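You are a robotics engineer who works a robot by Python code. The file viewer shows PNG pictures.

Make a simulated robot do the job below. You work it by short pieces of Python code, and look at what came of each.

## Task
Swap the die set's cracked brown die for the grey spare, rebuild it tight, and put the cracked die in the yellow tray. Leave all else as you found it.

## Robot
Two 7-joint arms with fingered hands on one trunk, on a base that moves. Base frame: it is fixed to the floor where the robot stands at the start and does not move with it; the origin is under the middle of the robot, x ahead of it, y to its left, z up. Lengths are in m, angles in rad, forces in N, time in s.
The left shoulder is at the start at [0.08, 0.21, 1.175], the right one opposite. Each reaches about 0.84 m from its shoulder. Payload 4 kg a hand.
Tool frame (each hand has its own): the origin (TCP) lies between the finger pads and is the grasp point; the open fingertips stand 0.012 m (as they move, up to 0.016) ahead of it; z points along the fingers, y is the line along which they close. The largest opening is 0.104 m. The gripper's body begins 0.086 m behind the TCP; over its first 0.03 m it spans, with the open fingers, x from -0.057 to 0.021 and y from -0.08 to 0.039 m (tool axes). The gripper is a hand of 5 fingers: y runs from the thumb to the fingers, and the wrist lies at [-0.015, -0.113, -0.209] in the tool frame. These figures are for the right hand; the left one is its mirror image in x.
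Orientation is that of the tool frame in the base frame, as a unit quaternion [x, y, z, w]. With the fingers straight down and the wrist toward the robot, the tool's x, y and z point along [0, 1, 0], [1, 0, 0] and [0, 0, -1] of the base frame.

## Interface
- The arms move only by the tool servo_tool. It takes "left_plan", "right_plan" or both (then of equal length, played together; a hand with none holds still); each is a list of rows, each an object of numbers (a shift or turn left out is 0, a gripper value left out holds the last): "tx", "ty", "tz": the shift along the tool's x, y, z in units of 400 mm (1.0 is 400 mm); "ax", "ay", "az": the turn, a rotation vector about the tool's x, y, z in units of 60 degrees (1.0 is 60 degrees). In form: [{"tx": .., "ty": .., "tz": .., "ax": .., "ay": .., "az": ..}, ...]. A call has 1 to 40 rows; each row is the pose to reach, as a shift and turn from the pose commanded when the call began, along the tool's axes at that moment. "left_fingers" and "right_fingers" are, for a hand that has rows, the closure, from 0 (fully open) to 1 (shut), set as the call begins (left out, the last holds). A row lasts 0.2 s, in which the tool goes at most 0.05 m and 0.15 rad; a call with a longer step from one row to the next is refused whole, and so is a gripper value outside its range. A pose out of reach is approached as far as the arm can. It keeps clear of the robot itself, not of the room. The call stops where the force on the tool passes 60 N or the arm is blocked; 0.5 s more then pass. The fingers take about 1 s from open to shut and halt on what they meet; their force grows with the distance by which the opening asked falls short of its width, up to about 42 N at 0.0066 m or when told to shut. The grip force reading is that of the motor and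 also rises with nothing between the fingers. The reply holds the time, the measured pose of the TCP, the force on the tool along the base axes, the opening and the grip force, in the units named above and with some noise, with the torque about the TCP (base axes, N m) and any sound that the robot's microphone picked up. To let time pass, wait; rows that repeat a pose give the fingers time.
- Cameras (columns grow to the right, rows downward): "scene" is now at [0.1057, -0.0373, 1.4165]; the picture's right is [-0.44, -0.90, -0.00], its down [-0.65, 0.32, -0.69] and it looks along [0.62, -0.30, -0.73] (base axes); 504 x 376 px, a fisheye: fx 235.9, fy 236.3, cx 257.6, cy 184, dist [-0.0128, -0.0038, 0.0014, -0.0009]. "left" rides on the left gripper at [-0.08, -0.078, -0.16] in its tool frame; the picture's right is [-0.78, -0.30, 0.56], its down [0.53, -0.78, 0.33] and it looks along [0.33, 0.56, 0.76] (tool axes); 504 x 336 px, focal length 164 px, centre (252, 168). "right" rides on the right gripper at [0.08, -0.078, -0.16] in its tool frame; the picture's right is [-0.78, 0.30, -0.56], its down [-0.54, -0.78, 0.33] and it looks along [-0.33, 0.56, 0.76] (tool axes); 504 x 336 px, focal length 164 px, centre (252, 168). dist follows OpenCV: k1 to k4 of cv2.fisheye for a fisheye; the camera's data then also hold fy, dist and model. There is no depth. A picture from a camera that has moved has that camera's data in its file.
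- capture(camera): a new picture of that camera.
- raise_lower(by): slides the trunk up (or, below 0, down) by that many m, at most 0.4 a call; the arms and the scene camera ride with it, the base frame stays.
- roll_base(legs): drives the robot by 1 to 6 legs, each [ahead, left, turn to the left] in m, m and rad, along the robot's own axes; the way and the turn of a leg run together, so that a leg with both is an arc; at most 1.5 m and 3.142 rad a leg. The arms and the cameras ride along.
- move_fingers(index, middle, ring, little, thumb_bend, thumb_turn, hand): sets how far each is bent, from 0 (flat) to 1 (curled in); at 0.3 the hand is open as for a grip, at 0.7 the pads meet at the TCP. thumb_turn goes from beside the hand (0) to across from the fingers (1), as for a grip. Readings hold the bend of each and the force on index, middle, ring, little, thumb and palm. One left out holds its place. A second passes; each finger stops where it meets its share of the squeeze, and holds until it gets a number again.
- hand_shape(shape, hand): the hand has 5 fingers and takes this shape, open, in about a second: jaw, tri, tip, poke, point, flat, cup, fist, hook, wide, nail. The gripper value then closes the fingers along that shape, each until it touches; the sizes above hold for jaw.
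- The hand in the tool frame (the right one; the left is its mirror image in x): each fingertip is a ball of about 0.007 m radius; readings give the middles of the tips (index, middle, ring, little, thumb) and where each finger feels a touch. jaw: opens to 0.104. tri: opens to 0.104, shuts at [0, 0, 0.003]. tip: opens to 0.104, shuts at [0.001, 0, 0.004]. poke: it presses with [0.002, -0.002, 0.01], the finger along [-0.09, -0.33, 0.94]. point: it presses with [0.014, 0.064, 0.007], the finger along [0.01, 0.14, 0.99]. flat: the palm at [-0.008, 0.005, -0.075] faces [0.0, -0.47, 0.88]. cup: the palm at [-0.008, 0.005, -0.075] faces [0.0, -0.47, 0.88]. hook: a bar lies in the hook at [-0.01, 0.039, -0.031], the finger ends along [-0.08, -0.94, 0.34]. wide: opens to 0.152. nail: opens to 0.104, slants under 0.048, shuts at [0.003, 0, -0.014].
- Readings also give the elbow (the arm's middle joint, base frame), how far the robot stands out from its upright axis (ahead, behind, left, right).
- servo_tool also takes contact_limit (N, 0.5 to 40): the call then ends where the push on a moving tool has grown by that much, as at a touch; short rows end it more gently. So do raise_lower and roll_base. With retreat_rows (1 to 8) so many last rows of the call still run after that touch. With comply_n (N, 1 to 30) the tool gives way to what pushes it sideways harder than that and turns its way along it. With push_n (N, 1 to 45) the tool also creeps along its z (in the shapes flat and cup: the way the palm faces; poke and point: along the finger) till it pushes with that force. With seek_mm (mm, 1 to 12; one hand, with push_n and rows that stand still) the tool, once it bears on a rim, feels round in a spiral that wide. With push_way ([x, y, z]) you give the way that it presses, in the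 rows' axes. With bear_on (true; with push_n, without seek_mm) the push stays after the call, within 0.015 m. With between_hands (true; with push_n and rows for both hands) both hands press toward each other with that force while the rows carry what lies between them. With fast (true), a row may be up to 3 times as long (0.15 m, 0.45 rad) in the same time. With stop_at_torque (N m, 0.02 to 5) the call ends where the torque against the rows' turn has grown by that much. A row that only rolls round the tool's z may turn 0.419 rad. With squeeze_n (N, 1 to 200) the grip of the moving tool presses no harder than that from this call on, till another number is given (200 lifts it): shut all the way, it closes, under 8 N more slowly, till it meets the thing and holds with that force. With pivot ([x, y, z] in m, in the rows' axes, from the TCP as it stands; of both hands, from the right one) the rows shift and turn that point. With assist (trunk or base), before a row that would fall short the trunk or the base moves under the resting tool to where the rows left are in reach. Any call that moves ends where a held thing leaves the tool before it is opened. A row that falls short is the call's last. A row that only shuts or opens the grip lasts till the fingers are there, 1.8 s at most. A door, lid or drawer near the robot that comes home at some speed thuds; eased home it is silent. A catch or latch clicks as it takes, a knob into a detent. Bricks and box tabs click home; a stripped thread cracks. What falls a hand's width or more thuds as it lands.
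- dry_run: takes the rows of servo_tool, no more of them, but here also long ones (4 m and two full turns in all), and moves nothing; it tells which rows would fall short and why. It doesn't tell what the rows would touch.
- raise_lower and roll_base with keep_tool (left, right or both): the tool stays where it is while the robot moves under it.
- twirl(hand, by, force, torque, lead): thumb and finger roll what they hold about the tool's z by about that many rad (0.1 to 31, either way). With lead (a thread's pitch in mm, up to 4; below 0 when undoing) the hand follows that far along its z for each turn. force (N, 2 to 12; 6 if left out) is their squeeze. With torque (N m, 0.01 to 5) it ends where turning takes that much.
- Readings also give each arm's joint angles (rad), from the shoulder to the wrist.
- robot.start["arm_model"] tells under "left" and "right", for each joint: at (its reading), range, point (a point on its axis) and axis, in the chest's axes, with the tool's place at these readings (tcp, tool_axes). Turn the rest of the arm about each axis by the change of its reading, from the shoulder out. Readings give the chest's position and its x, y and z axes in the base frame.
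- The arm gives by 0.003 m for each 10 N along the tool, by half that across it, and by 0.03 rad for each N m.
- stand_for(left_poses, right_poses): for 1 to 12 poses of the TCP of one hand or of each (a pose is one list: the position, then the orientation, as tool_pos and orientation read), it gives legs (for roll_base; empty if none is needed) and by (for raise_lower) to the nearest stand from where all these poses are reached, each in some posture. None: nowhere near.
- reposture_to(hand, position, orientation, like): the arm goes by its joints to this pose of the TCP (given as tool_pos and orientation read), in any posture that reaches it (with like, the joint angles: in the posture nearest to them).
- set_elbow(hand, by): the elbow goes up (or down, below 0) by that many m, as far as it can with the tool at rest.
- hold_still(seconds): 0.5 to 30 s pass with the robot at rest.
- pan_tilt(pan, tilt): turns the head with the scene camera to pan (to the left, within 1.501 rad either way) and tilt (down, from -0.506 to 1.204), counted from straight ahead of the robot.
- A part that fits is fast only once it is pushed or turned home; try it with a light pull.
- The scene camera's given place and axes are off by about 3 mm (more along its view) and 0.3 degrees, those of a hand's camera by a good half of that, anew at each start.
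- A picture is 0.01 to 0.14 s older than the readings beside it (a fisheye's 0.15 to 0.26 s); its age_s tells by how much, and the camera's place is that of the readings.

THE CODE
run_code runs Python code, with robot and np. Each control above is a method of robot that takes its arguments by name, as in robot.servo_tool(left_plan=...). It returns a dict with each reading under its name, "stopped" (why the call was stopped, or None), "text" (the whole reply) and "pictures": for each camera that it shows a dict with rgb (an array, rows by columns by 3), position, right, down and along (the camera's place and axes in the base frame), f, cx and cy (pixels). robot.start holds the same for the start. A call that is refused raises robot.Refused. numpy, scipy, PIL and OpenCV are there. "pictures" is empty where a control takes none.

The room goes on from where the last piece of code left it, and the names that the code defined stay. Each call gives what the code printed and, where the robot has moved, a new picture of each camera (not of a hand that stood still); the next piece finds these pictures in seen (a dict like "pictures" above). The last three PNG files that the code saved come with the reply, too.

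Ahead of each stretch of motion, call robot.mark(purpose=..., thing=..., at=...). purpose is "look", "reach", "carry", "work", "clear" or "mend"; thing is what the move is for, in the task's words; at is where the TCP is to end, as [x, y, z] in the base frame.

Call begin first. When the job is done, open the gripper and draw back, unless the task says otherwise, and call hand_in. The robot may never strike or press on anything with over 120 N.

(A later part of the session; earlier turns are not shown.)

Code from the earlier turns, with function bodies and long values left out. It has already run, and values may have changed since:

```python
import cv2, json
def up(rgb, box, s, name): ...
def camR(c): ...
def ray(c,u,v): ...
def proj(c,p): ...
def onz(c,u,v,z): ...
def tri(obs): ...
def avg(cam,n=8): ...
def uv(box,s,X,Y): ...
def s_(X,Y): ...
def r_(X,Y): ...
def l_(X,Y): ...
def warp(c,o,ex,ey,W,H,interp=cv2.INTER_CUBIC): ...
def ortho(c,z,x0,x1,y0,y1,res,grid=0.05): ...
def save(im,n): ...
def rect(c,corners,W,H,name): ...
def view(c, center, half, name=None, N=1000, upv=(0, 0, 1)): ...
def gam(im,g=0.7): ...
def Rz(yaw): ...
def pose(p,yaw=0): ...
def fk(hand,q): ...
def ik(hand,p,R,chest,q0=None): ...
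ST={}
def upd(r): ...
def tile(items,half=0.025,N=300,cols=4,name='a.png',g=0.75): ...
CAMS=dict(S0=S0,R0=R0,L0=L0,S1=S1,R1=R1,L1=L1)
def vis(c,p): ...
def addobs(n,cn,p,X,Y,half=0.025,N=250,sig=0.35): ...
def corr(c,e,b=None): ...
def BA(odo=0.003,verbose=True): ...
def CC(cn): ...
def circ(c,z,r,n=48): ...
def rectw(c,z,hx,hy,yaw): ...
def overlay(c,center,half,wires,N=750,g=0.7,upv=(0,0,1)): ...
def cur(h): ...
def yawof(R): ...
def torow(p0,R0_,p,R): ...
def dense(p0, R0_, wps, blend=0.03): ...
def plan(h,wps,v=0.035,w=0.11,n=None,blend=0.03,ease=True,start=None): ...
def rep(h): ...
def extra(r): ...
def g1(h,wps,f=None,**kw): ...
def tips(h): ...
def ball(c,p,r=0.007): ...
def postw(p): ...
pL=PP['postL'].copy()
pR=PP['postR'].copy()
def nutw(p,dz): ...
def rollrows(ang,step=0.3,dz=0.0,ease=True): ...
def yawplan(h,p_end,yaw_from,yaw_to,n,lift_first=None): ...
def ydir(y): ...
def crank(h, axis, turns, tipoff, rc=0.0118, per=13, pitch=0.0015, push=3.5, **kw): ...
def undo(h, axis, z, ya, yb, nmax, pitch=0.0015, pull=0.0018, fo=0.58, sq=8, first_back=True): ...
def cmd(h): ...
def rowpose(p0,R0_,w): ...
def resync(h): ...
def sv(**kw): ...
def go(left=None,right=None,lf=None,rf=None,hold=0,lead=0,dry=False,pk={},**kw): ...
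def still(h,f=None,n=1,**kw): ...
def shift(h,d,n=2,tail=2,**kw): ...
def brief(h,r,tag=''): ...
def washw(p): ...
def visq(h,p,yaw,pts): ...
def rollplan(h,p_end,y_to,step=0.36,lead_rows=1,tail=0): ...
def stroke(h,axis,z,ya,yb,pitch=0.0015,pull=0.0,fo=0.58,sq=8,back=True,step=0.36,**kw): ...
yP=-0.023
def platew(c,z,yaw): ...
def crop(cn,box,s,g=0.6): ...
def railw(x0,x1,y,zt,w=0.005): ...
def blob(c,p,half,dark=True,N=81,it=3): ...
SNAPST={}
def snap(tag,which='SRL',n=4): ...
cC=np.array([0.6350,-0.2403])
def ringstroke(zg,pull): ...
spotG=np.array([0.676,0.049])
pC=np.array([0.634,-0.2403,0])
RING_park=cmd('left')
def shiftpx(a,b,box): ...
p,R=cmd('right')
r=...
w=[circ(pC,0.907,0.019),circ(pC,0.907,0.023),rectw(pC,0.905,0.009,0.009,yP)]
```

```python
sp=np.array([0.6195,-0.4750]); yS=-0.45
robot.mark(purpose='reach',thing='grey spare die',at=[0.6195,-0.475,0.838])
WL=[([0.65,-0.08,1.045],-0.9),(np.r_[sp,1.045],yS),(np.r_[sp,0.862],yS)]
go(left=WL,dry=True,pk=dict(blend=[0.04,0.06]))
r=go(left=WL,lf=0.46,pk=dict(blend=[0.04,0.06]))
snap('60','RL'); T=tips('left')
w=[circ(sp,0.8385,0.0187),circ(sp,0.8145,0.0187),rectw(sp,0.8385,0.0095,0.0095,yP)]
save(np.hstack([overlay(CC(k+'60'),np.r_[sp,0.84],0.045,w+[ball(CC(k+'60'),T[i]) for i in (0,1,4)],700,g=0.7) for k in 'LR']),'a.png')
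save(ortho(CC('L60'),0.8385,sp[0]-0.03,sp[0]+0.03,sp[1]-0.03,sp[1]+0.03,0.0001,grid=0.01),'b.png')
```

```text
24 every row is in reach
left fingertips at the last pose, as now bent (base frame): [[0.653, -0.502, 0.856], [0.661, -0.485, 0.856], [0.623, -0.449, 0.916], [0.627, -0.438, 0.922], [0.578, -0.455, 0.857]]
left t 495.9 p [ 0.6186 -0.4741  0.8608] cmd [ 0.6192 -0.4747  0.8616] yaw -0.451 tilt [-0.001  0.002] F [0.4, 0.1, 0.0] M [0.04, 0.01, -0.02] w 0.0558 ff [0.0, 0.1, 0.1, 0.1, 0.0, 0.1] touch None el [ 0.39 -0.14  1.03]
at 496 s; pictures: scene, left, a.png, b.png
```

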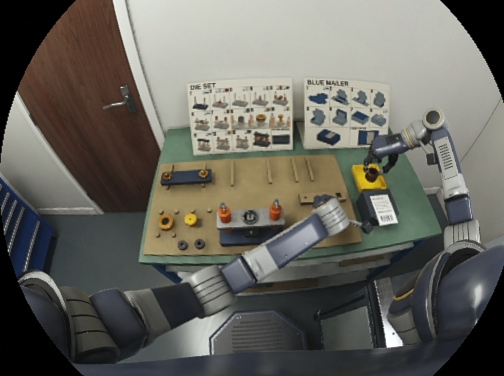

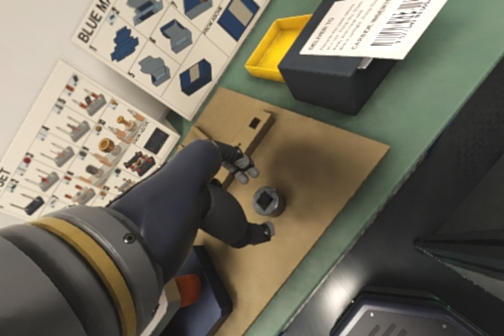

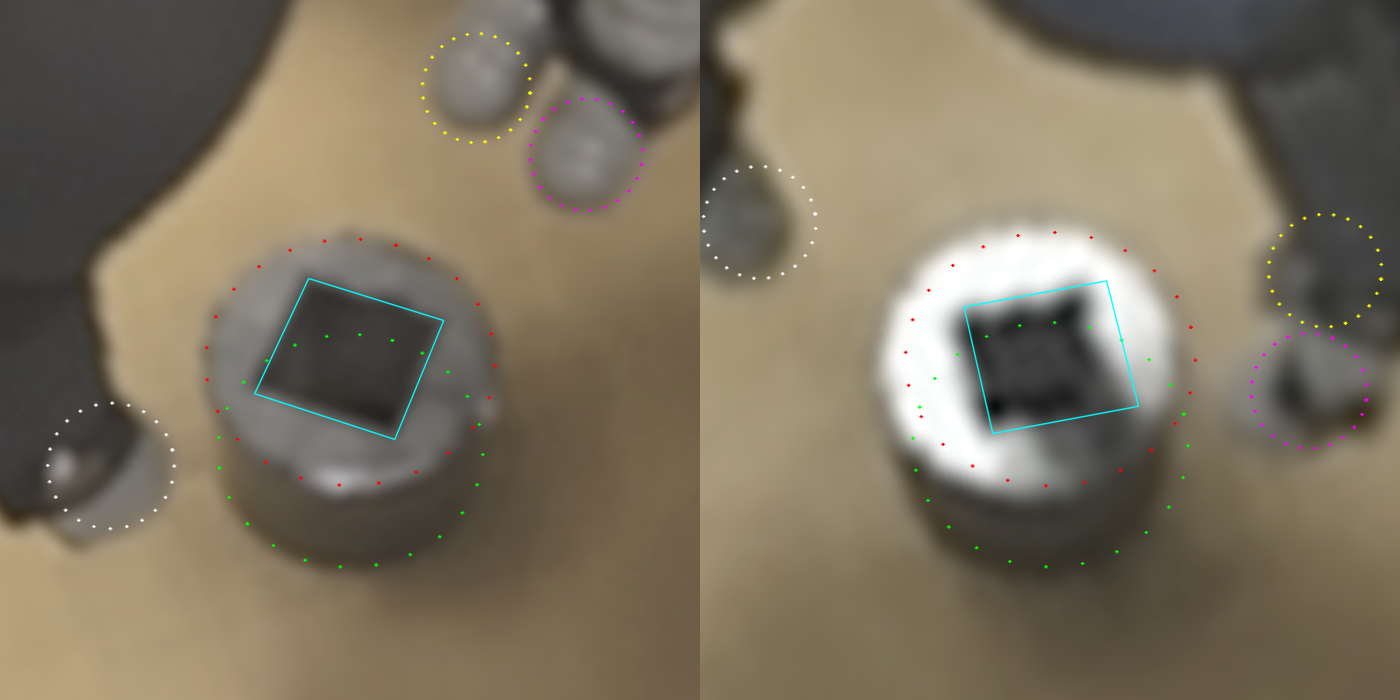

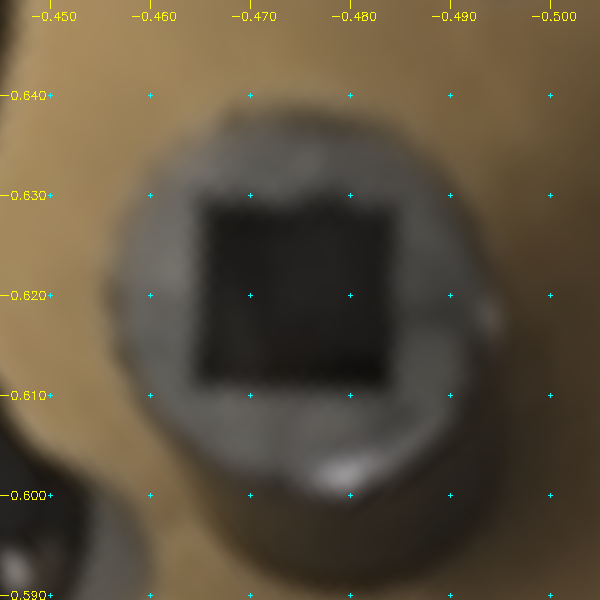

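```python
sp=np.array([0.6200,-0.4746])
r=g1('left',[(np.r_[sp,0.838],yS)],contact_limit=4)
r=still('left',f=1.0,n=3,squeeze_n=13); print(ST['left_fingertips'])
snap('61','L'); SP_grip=cmd('left')
robot.mark(purpose='carry',thing='grey spare die',at=[0.635,-0.2403,0.918])
r=shift('left',[0,0,0.015],n=3,tail=1)
if not r['stopped'] and min(ST['left_finger forces'][0],ST['left_finger forces'][4])>2:
    r=g1('left',[(np.r_[sp,1.04],yS),(np.r_[cC,1.04],yS),(np.r_[cC,0.952],yS)],pk=dict(v=0.03,blend=[0.05,0.025]))
snap('62','SRL',6)
save(np.hstack([crop('L'+t,(215,160,300,240),6) for t in('61','62')]),'b.png')
w=[circ(pC,0.907,0.019),circ(pC,0.907,0.023),rectw(pC,0.905,0.009,0.009,yP)]
save(np.hstack([overlay(CC(k+'62'),[0.634,-0.24,0.925],0.045,w,750,g=0.7) for k in 'LR']),'a.png')
```

```text
left t 497.2 p [ 0.6168 -0.4745  0.8366] cmd [ 0.6191 -0.4746  0.8376] yaw -0.454 tilt [-0.     0.004] F [0.4, 0.0, -0.1] M [0.03, 0.02, -0.01] w 0.0558 ff [0.0, 0.0, 0.0, 0.0, 0.1, 0.0] touch None el [ 0.39 -0.14  1.03] 
left t 499.6 p [ 0.6172 -0.4745  0.8365] cmd [ 0.6185 -0.4745  0.8373] yaw -0.451 tilt [-0.001  0.002] F [0.51, -0.07, 0.14] M [-0.01, 0.02, 0.03] w 0.032 ff [5.7, 5.8, 0.0, 0.0, 11.8, 0.0] touch [[-0.0066, 0.0203, 0.0037], [0.0069, 0.0203, 0.0036], None, None, [-0.0002, -0.0159, 0.0037]] el [ 0.39 -0.14  1.03] 
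[[-0.0092, 0.0251, 0.004], [0.0088, 0.0236, 0.0044], [0.026, -0.0074, -0.0627], [0.0364, -0.0072, -0.0692], [-0.0001, -0.021, 0.0031]]
shift t 500.6 p [ 0.6182 -0.475   0.8522] cmd [ 0.6185 -0.4746  0.8524] yaw -0.454 tilt [-0.001  0.002] F [-0.1, -0.3, -2.8] M [-0.01, 0.0, 0.02] w 0.0319 ff [5.7, 5.6, 0.0, 0.0, 11.2, 0.1] touch [[-0.0067, 0.0198, 0.0037], [0.0063, 0.0203, 0.0041], None, None, [-0.0001, -0.0162, 0.0033]] el [ 0.39 -0.14  1.03] 
left t 505.2 p [ 0.6358 -0.2408  0.9514] cmd [ 0.6351 -0.2404  0.9521] yaw -0.454 tilt [-0.001  0.002] F [-0.6, 0.0, -3.5] M [0.01, 0.0, 0.02] w 0.032 ff [5.9, 6.0, 0.0, 0.1, 11.0, 0.1] touch [[-0.0068, 0.0203, 0.0044], [0.0068, 0.0202, 0.0044], None, None, [-0.0002, -0.0165, 0.0032]] el [ 0.34 -0.04  0.98]
at 505 s; pictures: scene, left, b.png, a.png
```

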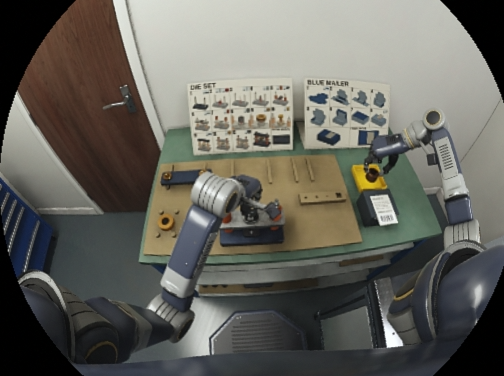

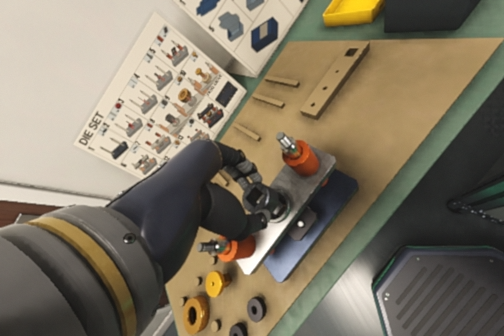

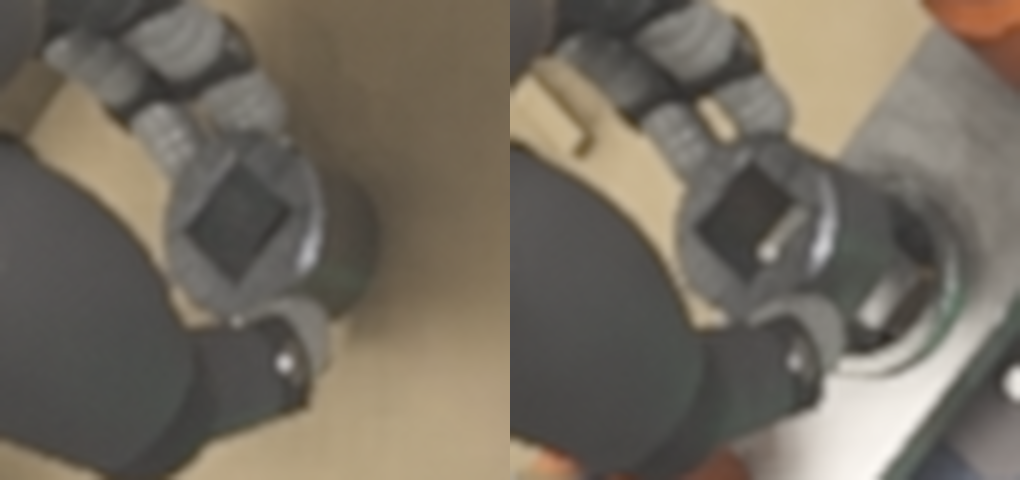

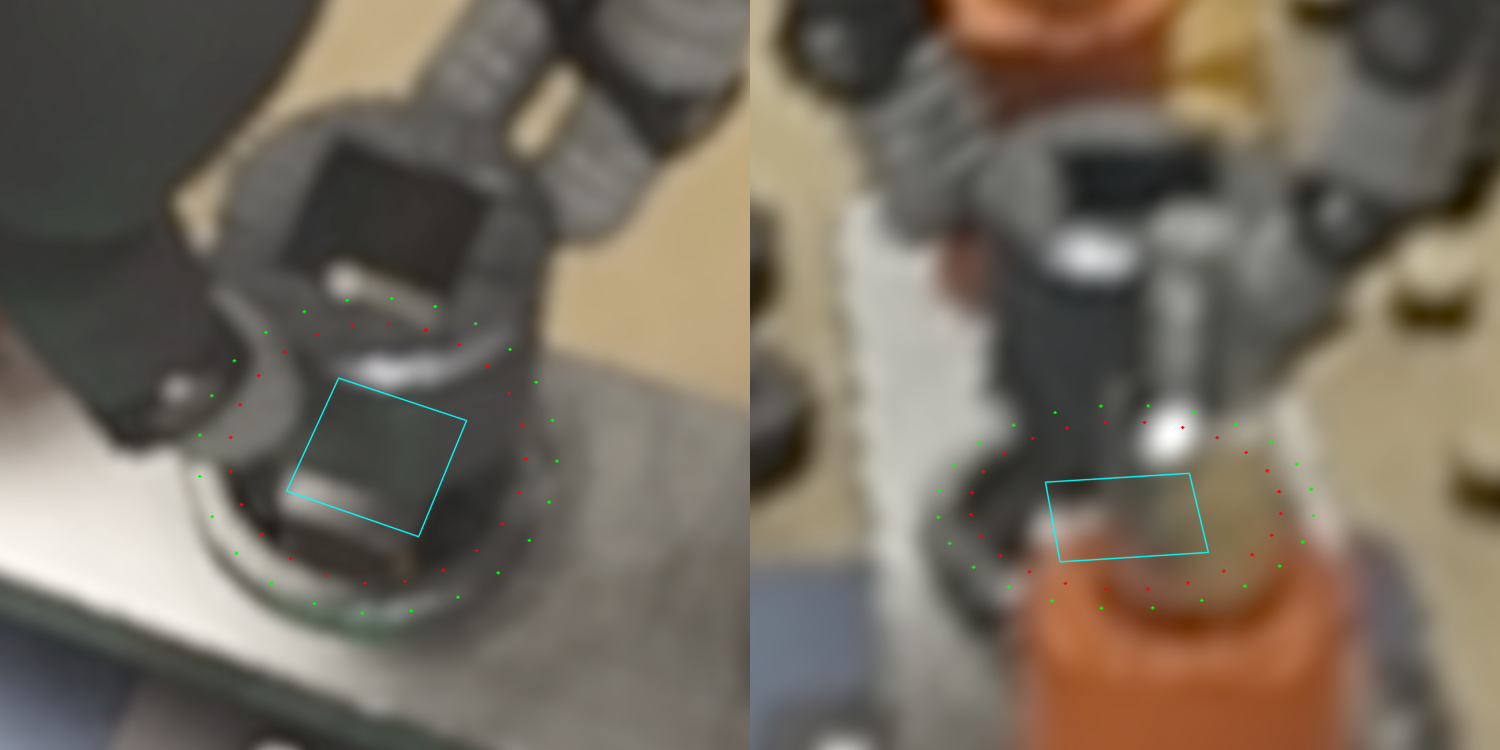

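```python
def orthow(c,z,cx,cy,half,wires,N=750,g=0.7,grid=0.01):
    res=2*half/N; im=gam(ortho(c,z,cx-half,cx+half,cy-half,cy+half,res,grid=0),g).astype(np.uint8).copy()
    cols=[(255,0,0),(0,255,0),(0,255,255),(255,0,255),(255,255,0),(255,255,255)]
    for i,w in enumerate(wires):
        d=w-c['position']; q=c['position']+d*((z-c['position'][2])/d[:,2])[:,None]
        q=np.stack([(cy+half-q[:,1])/res,(cx+half-q[:,0])/res],1)
        if len(q)>6:
            for a in q[::2]: cv2.circle(im,(int(a[0]*16),int(a[1]*16)),18,cols[i%6],-1,cv2.LINE_AA,4)
        else: cv2.polylines(im,[(q*16).astype(np.int32)],False,cols[i%6],1,cv2.LINE_AA,4)
    return im
def tcp_cam(cn):
    # TCP from the hand camera's data
    c=CC(cn); Rc=camR(c); h='left' if cn[0]=='L' else 'right'; return c['position']+Rc@TOFF[h]
TOFF={}
for h,k in (('left','L'),('right','R')):
    v=[camR(CC(k+t)).T@(np.array(s[h+'_tool_pos'])-CC(k+t)['position']) for t,s in SNAPST.items() if k+t in CAMS]
    TOFF[h]=np.mean(v,0); print(h,TOFF[h],np.std(v,0),len(v))
t61=tcp_cam('L61'); t62=tcp_cam('L62'); print(t61,t62)
zt=0.8385+t62[2]-t61[2]; dc=np.array([0.6375,-0.2412])
a=orthow(CC('L61'),0.8385,0.620,-0.4746,0.03,[circ([0.620,-0.4746],0.8385,0.0187),rectw([0.620,-0.4746],0.8385,0.0095,0.0095,yP)],500)
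b=orthow(CC('L62'),zt,dc[0],dc[1],0.03,[circ(dc,zt,0.0187),rectw(dc,zt,0.0095,0.0095,yP)],500)
c=orthow(CC('L62'),0.907,0.634,-0.2403,0.03,[circ(pC,0.907,0.019),circ(pC,0.907,0.023),rectw(pC,0.903,0.009,0.009,yP)],500)
save(np.hstack([a,b,c]),'a.png'); print(zt)
save(orthow(CC('L62'),0.899,0.634,-0.2403,0.11,[rectw(pC,0.899,0.032,0.1,yP),circ(pR,0.9854,0.0045),circ(pL,0.9854,0.0045)],1000),'b.png')
```

```text
left [0.0038 0.0349 0.1956] [0.0007 0.001  0.001 ] 29
right [-0.0027  0.0357  0.1939] [0.0007 0.0009 0.0007] 26
[ 0.6185 -0.4746  0.8371] [ 0.6351 -0.2401  0.9516]
0.952987422072642
at 505 s; pictures: a.png, b.png
```

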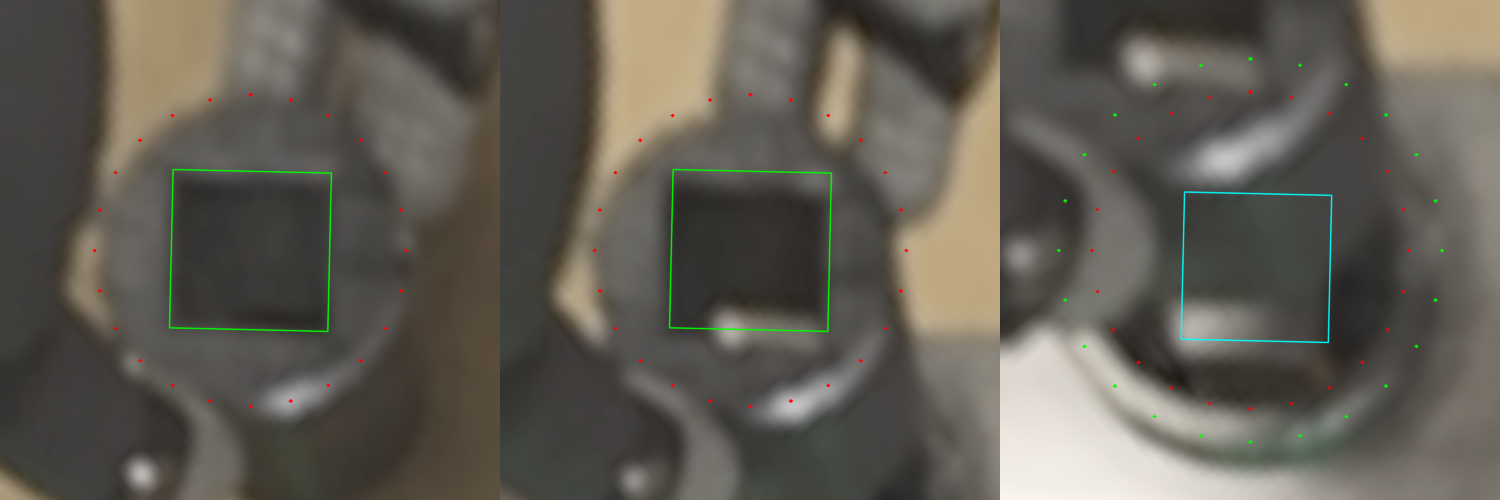

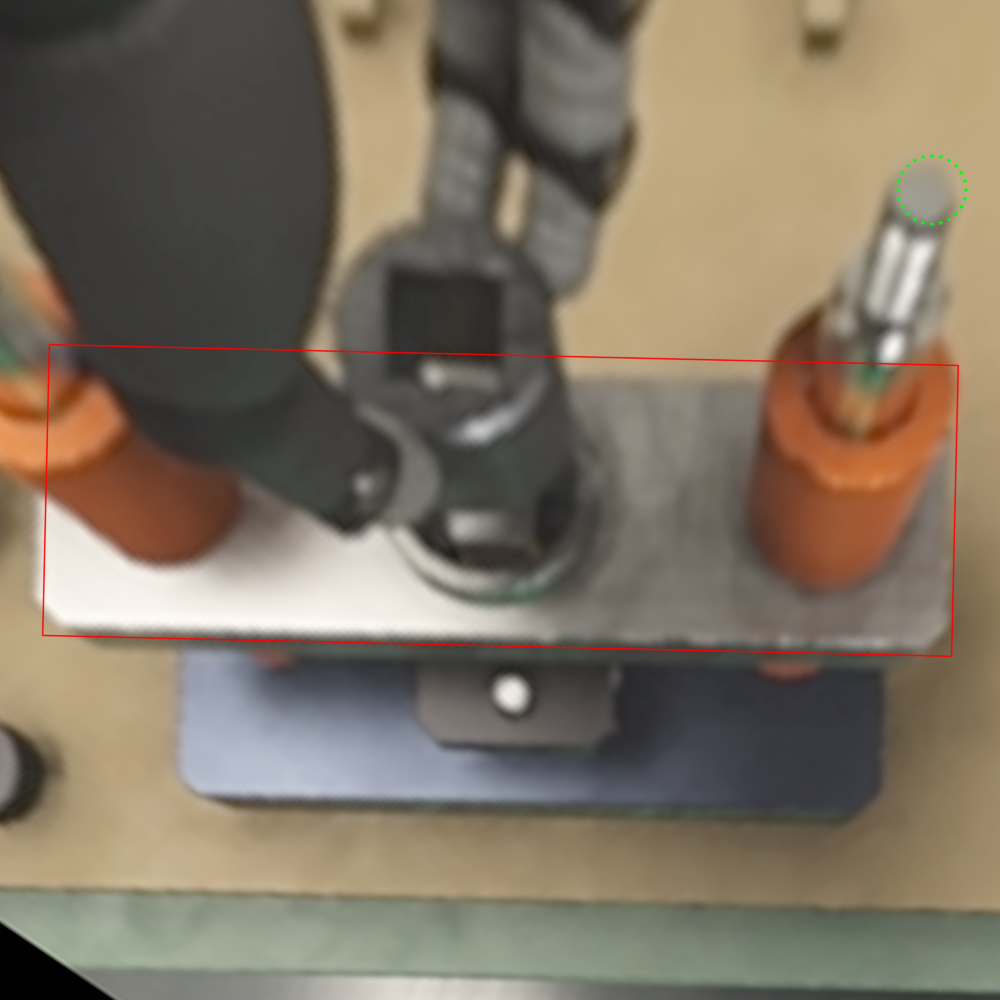

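```python
cI=np.array([0.6324,-0.2391])
r=g1('left',[(np.r_[cI,0.9335],yS)],pk=dict(v=0.006))
snap('63','RL',6)
t=tcp_cam('L63'); print(t); zt=0.8385+t[2]-t61[2]; dc=t[:2]+(np.array([0.6364,-0.2409])-t62[:2]); print(dc,zt)
b=orthow(CC('L63'),zt,dc[0],dc[1],0.03,[circ(dc,zt,0.0187),rectw(dc,zt,0.0095,0.0095,yP)],750)
c=orthow(CC('L63'),0.907,dc[0],dc[1],0.03,[circ(dc,0.907,0.019),circ(dc,0.907,0.023),circ(dc,zt-0.024,0.0187)],750)
save(np.hstack([b,c]),'a.png')
save(overlay(CC('R63'),[0.634,-0.24,0.915],0.04,[],700,g=0.7),'b.png')
```

```text
left t 506.5 p [ 0.6321 -0.2385  0.9341] cmd [ 0.6324 -0.239   0.9337] yaw -0.454 tilt [-0.001  0.002] F [0.3, 0.8, -2.8] M [0.01, -0.02, -0.01] w 0.032 ff [6.0, 6.1, 0.0, 0.0, 11.0, 0.0] touch [[-0.007, 0.0206, 0.004], [0.0073, 0.0202, 0.0042], None, None, [0.0006, -0.0166, 0.003]] el [ 0.32 -0.03  0.98] 
[ 0.6334 -0.2382  0.9344]
[ 0.6347 -0.2389] 0.9358347969363505
at 506 s; pictures: scene, left, a.png, b.png
```

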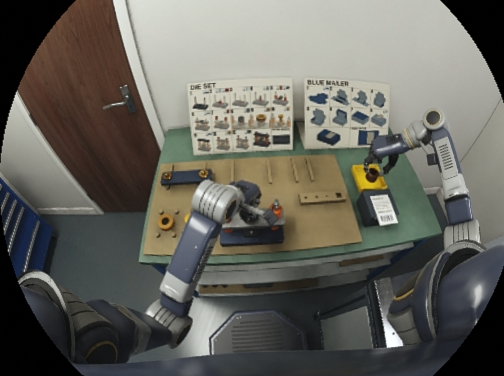

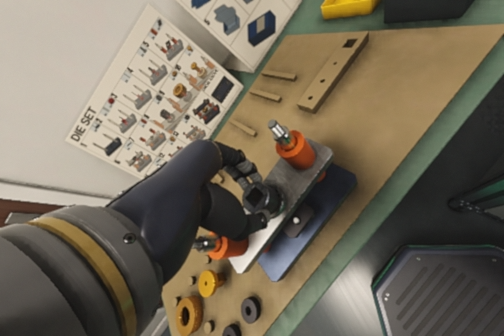

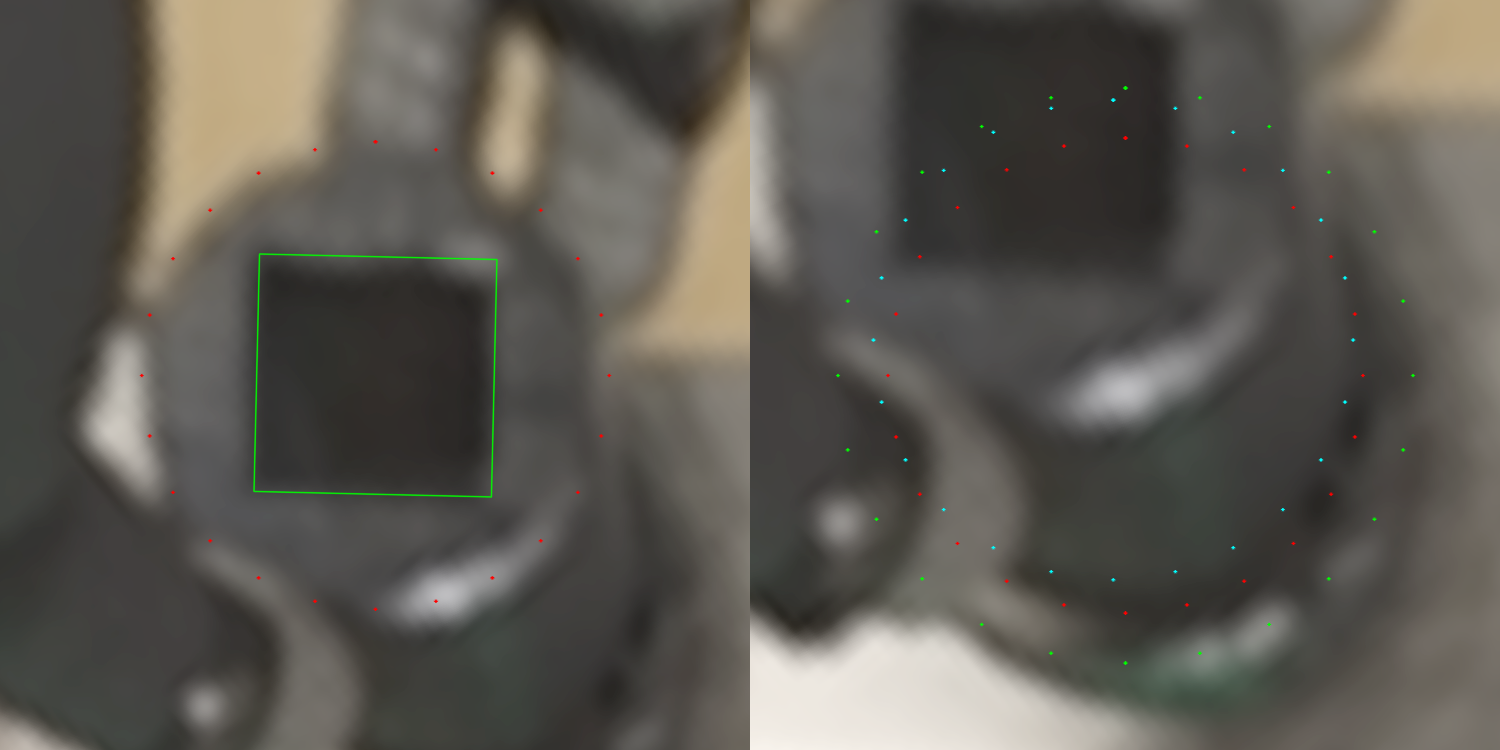

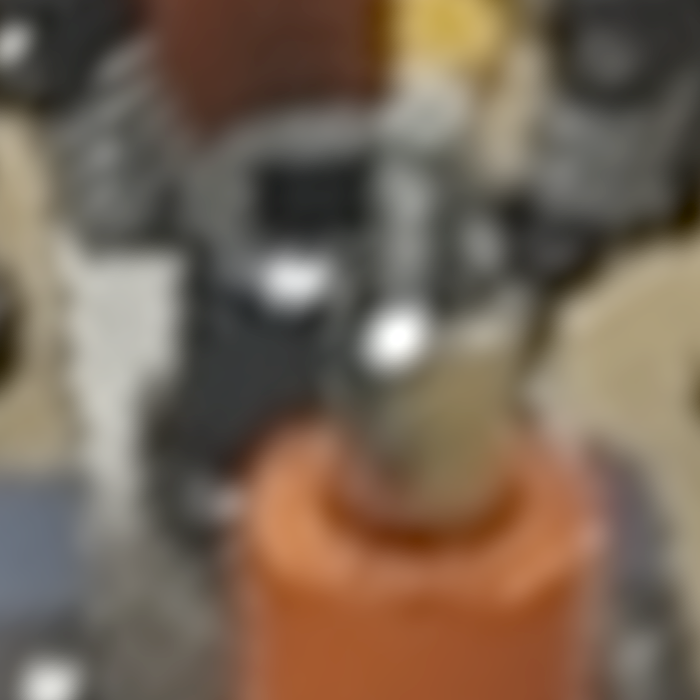

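```python
robot.mark(purpose='work',thing='grey spare die: seat it in the pocket',at=[0.632,-0.2395,0.918])
cI=np.array([0.6321,-0.2394])
r=g1('left',[(np.r_[cI,0.932],yS),(np.r_[cI,0.916],yS)],pk=dict(v=0.002,ease=False,blend=0.001),contact_limit=4)
r=still('left',n=2)
snap('64','RL',4); print(tcp_cam('L64'))
save(np.hstack([overlay(CC(k+'64'),[0.634,-0.24,0.915],0.04,[circ(pC,0.915,0.0187),circ(pC,0.907,0.023)],700,g=0.7) for k in 'LR']),'a.png')
```

```text
left t 507.6 p [ 0.6328 -0.2393  0.933 ] cmd [ 0.6324 -0.2391  0.9332] yaw -0.454 tilt [-0.001  0.002] F [-1.0, -1.5, -2.7] M [-0.03, 0.04, -0.02] w 0.0321 ff [7.5, 6.5, 0.0, 0.0, 11.7, 0.0] touch [[-0.006, 0.0203, 0.0039], [0.0073, 0.0202, 0.0041], None, None, [-0.0011, -0.0164, 0.0036]] el [ 0.32 -0.03  0.98] ["stopped in row 3 (left hand): the force on the tool changed by as much as was asked; the commanded pose now lies on the row's line, as far along as the tool got"]
left t 508.2 p [ 0.6329 -0.2391  0.9331] cmd [ 0.6327 -0.2391  0.9331] yaw -0.454 tilt [-0.001  0.002] F [-0.52, -1.12, -1.49] M [0.0, 0.0, 0.04] w 0.0315 ff [7.2, 6.8, 0.0, 0.0, 11.8, 0.0] touch [[-0.0063, 0.0207, 0.0034], [0.0071, 0.0192, 0.0037], None, None, [-0.0005, -0.0165, 0.0027]] el [ 0.32 -0.03  0.98] 
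[ 0.6338 -0.2391  0.9335]
at 508 s; pictures: scene, a.png
```

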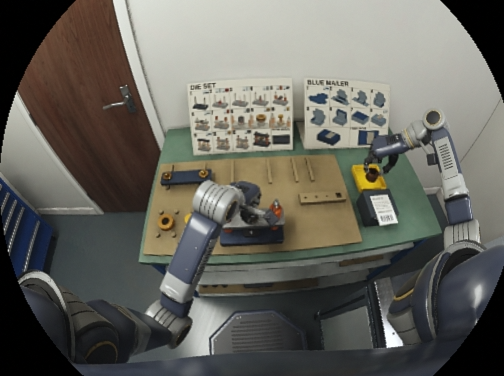

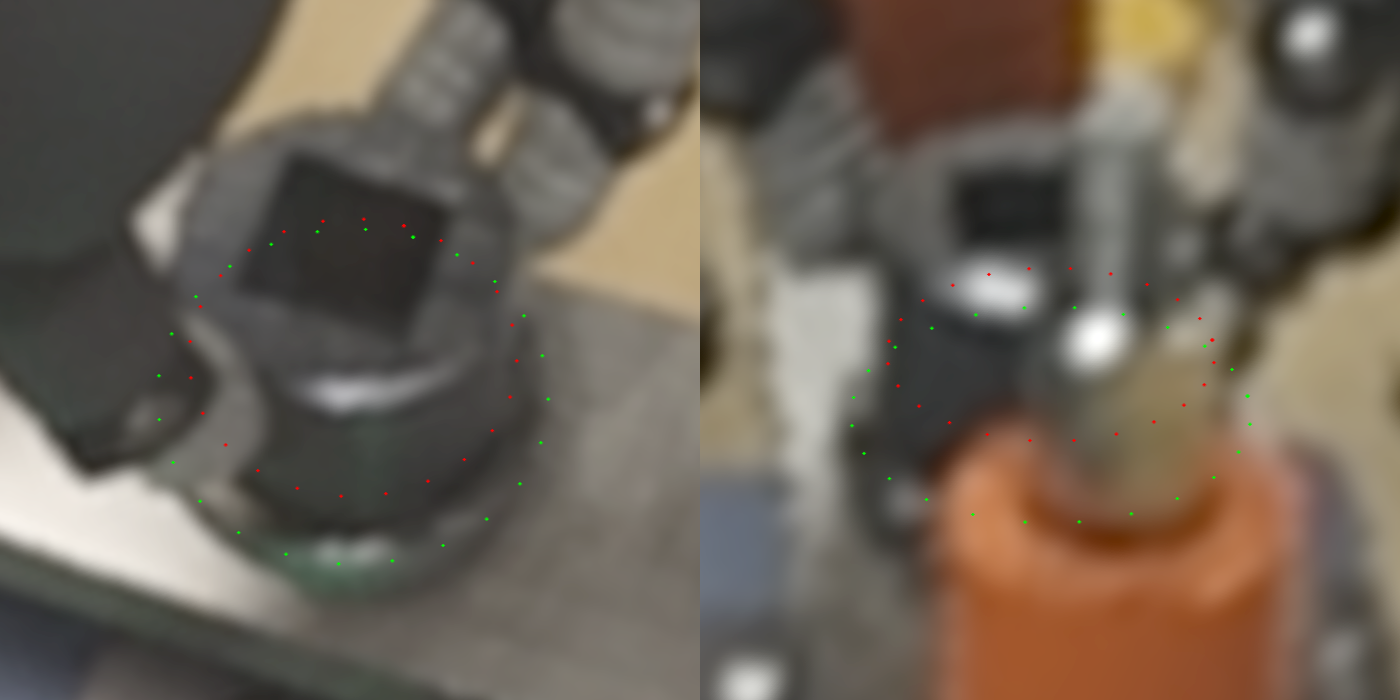

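```python
r=shift('left',[-0.0004,-0.0008,0],n=2,tail=4,push_n=3.5)
print(ST['left_fingertips'])
```

```text
shift t 509.8 p [ 0.6328 -0.2401  0.9236] cmd [ 0.6323 -0.2399  0.9245] yaw -0.454 tilt [-0.001  0.002] F [0.34, -0.38, -3.15] M [0.0, 0.04, -0.01] w 0.0312 ff [6.8, 6.9, 0.0, 0.0, 11.4, 0.0] touch [[-0.0065, 0.02, 0.0036], [0.0061, 0.0207, 0.0042], None, None, [0.0004, -0.0159, 0.0024]] el [ 0.32 -0.03  0.98] 
[[-0.008, 0.0232, 0.0043], [0.0079, 0.0251, 0.004], [0.0245, -0.0043, -0.0661], [0.0371, -0.0059, -0.0695], [-0.0001, -0.0203, 0.0032]]
at 510 s; pictures: scene, left
```

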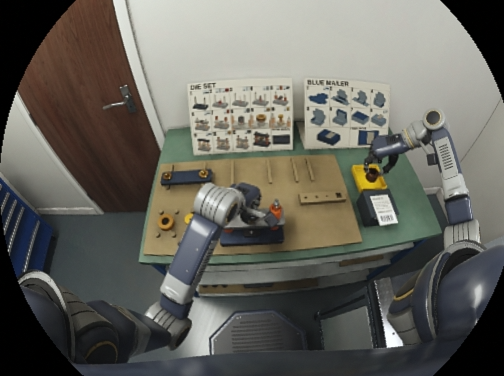

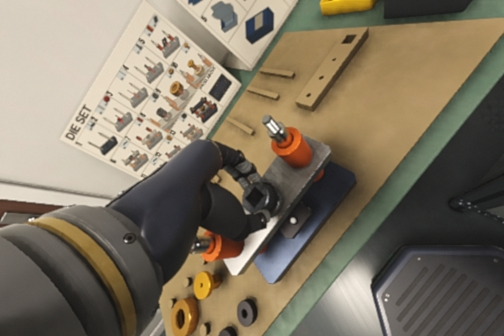

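```python
r=still('left',n=8,push_n=4)
snap('65','RL',4); print(tcp_cam('L65'),ST['left_fingertips'])
save(np.hstack([overlay(CC(k+'65'),[0.634,-0.24,0.915],0.04,[circ(pC,0.915,0.0187),circ(pC,0.907,0.023)],700,g=0.7) for k in 'LR']),'a.png')
```

```text
left t 511.6 p [ 0.6329 -0.2407  0.92  ] cmd [ 0.6326 -0.2402  0.92  ] yaw -0.455 tilt [0.002 0.001] F [0.63, 0.01, -0.08] M [-0.01, -0.12, 0.0] w 0.0312 ff [6.9, 12.3, 0.0, 0.0, 12.0, 0.0] touch [[-0.0076, 0.0196, 0.0041], [0.0079, 0.0213, 0.0063], None, None, [0.0005, -0.0158, 0.003]] el [ 0.32 -0.03  0.98] 
[ 0.6333 -0.2388  0.9194] [[-0.008, 0.0232, 0.0043], [0.0084, 0.0233, 0.0036], [0.0245, -0.0043, -0.0661], [0.0371, -0.0059, -0.0695], [0.0004, -0.0225, 0.0024]]
at 512 s; pictures: scene, left, a.png
```

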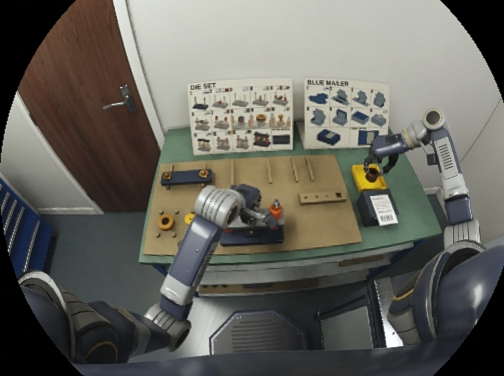

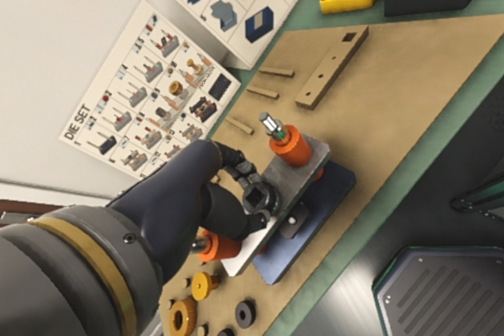

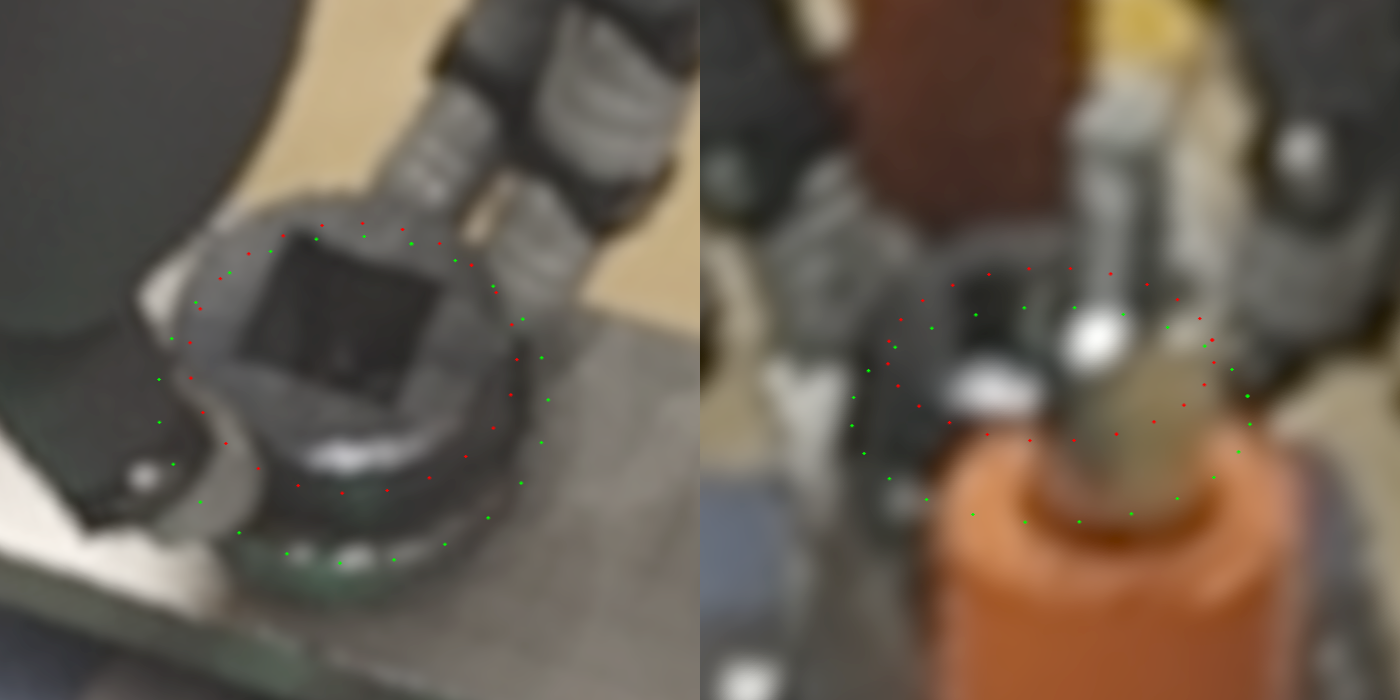

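```python
robot.mark(purpose='clear',thing='grey spare die',at=[0.633,-0.24,0.95])
p,R=cmd('left')
r=g1('left',[(p+[0,0,0.028],R)],f=0.45,lead=1,pk=dict(v=0.012))
snap('66','SRL',6)
w=[circ(pC,0.915,0.0187),circ(pC,0.907,0.023),rectw(pC,0.915,0.0095,0.0095,yP)]
save(np.hstack([overlay(CC(k),[0.634,-0.24,0.915],0.04,w,500,g=0.7) for k in ('L66','R66','R43')]),'a.png')
save(np.hstack([crop('R'+t,(205,155,290,235),6) for t in('59','66')]),'b.png'); print(shiftpx('R59','R66',(226,184,258,212)))
```

```text
left t 514.5 p [ 0.6315 -0.2404  0.9458] cmd [ 0.6322 -0.2403  0.9473] yaw -0.455 tilt [0.002 0.001] F [0.1, -0.2, -0.3] M [0.01, 0.02, -0.04] w 0.0576 ff [0.0, 0.0, 0.0, 0.0, 0.0, 0.0] touch None el [ 0.33 -0.04  0.98] 
(array([0.5224, 0.5622]), 0.99)
at 514 s; pictures: scene, left, a.png, b.png
```

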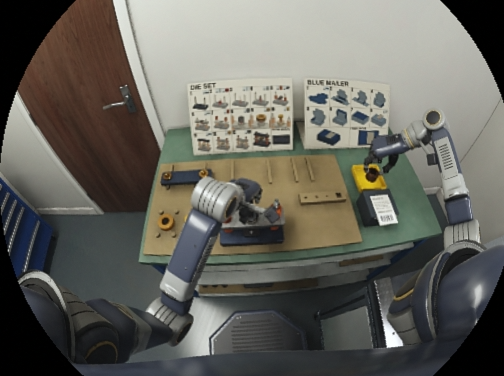

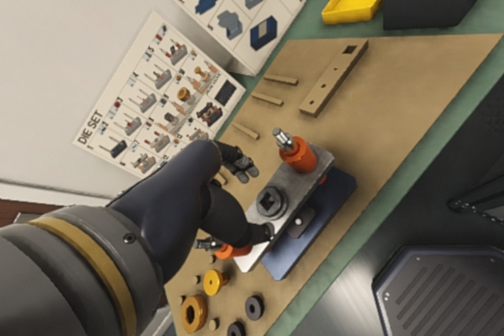

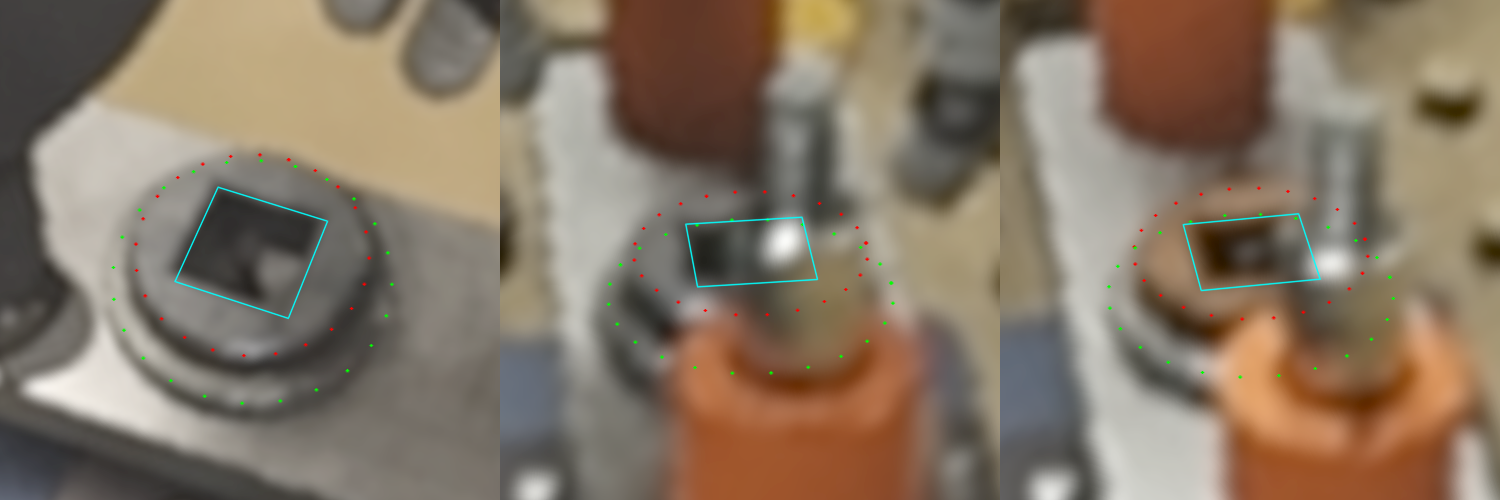

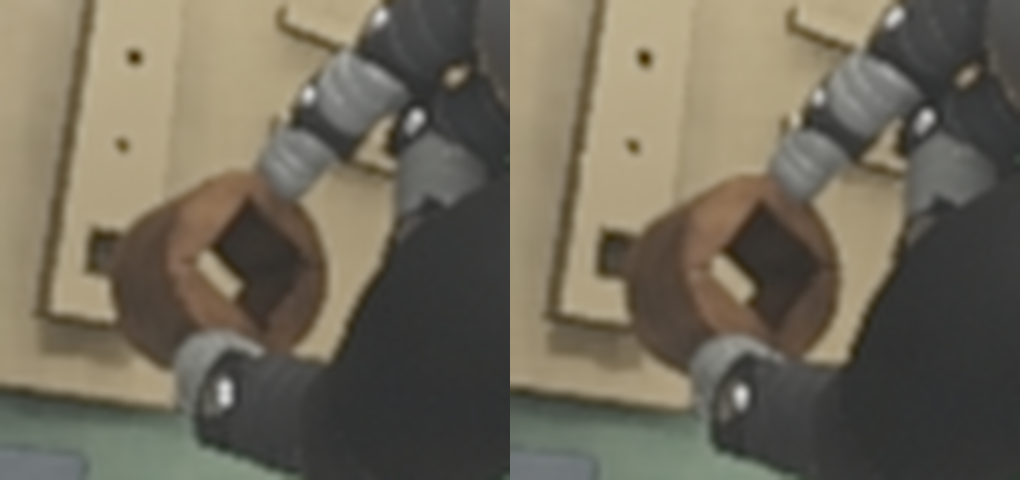

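```python
spotD=np.array([0.82,-0.548])
robot.mark(purpose='carry',thing='cracked brown die: rest it beside the tray; left hand to the brass ring',at=[0.82,-0.548,0.84])
p,R=cmd('left'); pk_,Rk=RING_park
WL=[(np.r_[p[:2],1.045],yS),(np.r_[pk_[:2],1.04],yP),(np.r_[pk_[:2],0.862],Rk)]
WR=[([0.78,-0.56,1.0],0.35),(np.r_[spotD,0.95],0.1),(np.r_[spotD,0.856],0.1)]
go(left=WL,right=WR,dry=True,pk=dict(blend=[0.03,0.05],w=0.09))
r=go(left=WL,right=WR,lf=0.3,pk=dict(blend=[0.03,0.05],w=0.09))
r=g1('right',[(np.r_[spotD,0.832],0.1)],pk=dict(v=0.0035,ease=False),contact_limit=3)
r=still('right',n=2)
snap('67','SRL',4)
save(np.hstack([crop('R'+t,(205,155,290,235),6) for t in('66','67')]),'b.png')
save(overlay(CC('L67'),np.r_[spotG,0.83],0.05,[circ(pk_,0.8145,0.028),circ(pk_,0.8355,0.028)],600,g=0.6),'a.png')
```

```text
20 every row is in reach
left fingertips at the last pose, as now bent (base frame): [[0.711, 0.041, 0.856], [0.711, 0.057, 0.856], [0.668, 0.075, 0.916], [0.667, 0.086, 0.922], [0.639, 0.05, 0.857]]
right fingertips at the last pose, as now bent (base frame): [[0.842, -0.545, 0.852], [0.819, -0.558, 0.915], [0.819, -0.574, 0.922], [0.819, -0.586, 0.926], [0.796, -0.551, 0.853]]
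left t 518.9 p [0.6734 0.051  0.8614] cmd [0.6754 0.0496 0.8618] yaw -0.020 tilt [-0.006  0.003] F [-0.9, 0.1, -0.1] M [-0.01, 0.0, -0.01] w 0.0738 ff [0.0, 0.0, 0.0, 0.0, 0.0, 0.0] touch None el [ 0.28 -0.02  0.98] 
right t 518.9 p [ 0.8198 -0.5489  0.856 ] cmd [ 0.82   -0.5481  0.8561] yaw 0.100 tilt [ 0.004 -0.001] F [0.6, 0.1, -3.1] M [-0.02, 0.01, 0.05] w 0.0303 ff [14.7, 0.0, 0.0, 0.0, 14.7, 0.0] touch [[0.001, 0.0184, 0.0039], None, None, None, [-0.0002, -0.0186, 0.0037]] el [ 0.41 -0.62  1.08] 
right t 520.5 p [ 0.8198 -0.5488  0.8429] cmd [ 0.8199 -0.5483  0.843 ] yaw 0.100 tilt [ 0.004 -0.001] F [0.0, 1.0, -2.7] M [0.03, -0.02, -0.03] w 0.0303 ff [14.9, 0.0, 0.0, 0.0, 14.7, 0.0] touch [[0.0014, 0.0179, 0.0036], None, None, None, [-0.0002, -0.0202, 0.0027]] el [ 0.41 -0.61  1.08] ["stopped in row 6 (right hand): the force on the tool changed by as much as was asked; the commanded pose now lies on the row's line, as far along as the tool got"]
right t 521.0 p [ 0.8199 -0.5488  0.8429] cmd [ 0.8199 -0.5485  0.843 ] yaw 0.100 tilt [ 0.004 -0.001] F [-0.02, 0.38, -1.93] M [-0.01, -0.02, 0.02] w 0.0303 ff [14.8, 0.0, 0.0, 0.0, 14.8, 0.0] touch [[0.0012, 0.0175, 0.0033], None, None, None, [0.0014, -0.0193, 0.0025]] el [ 0.41 -0.61  1.08]
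at 521 s; pictures: scene, right, left, b.png, a.png
```

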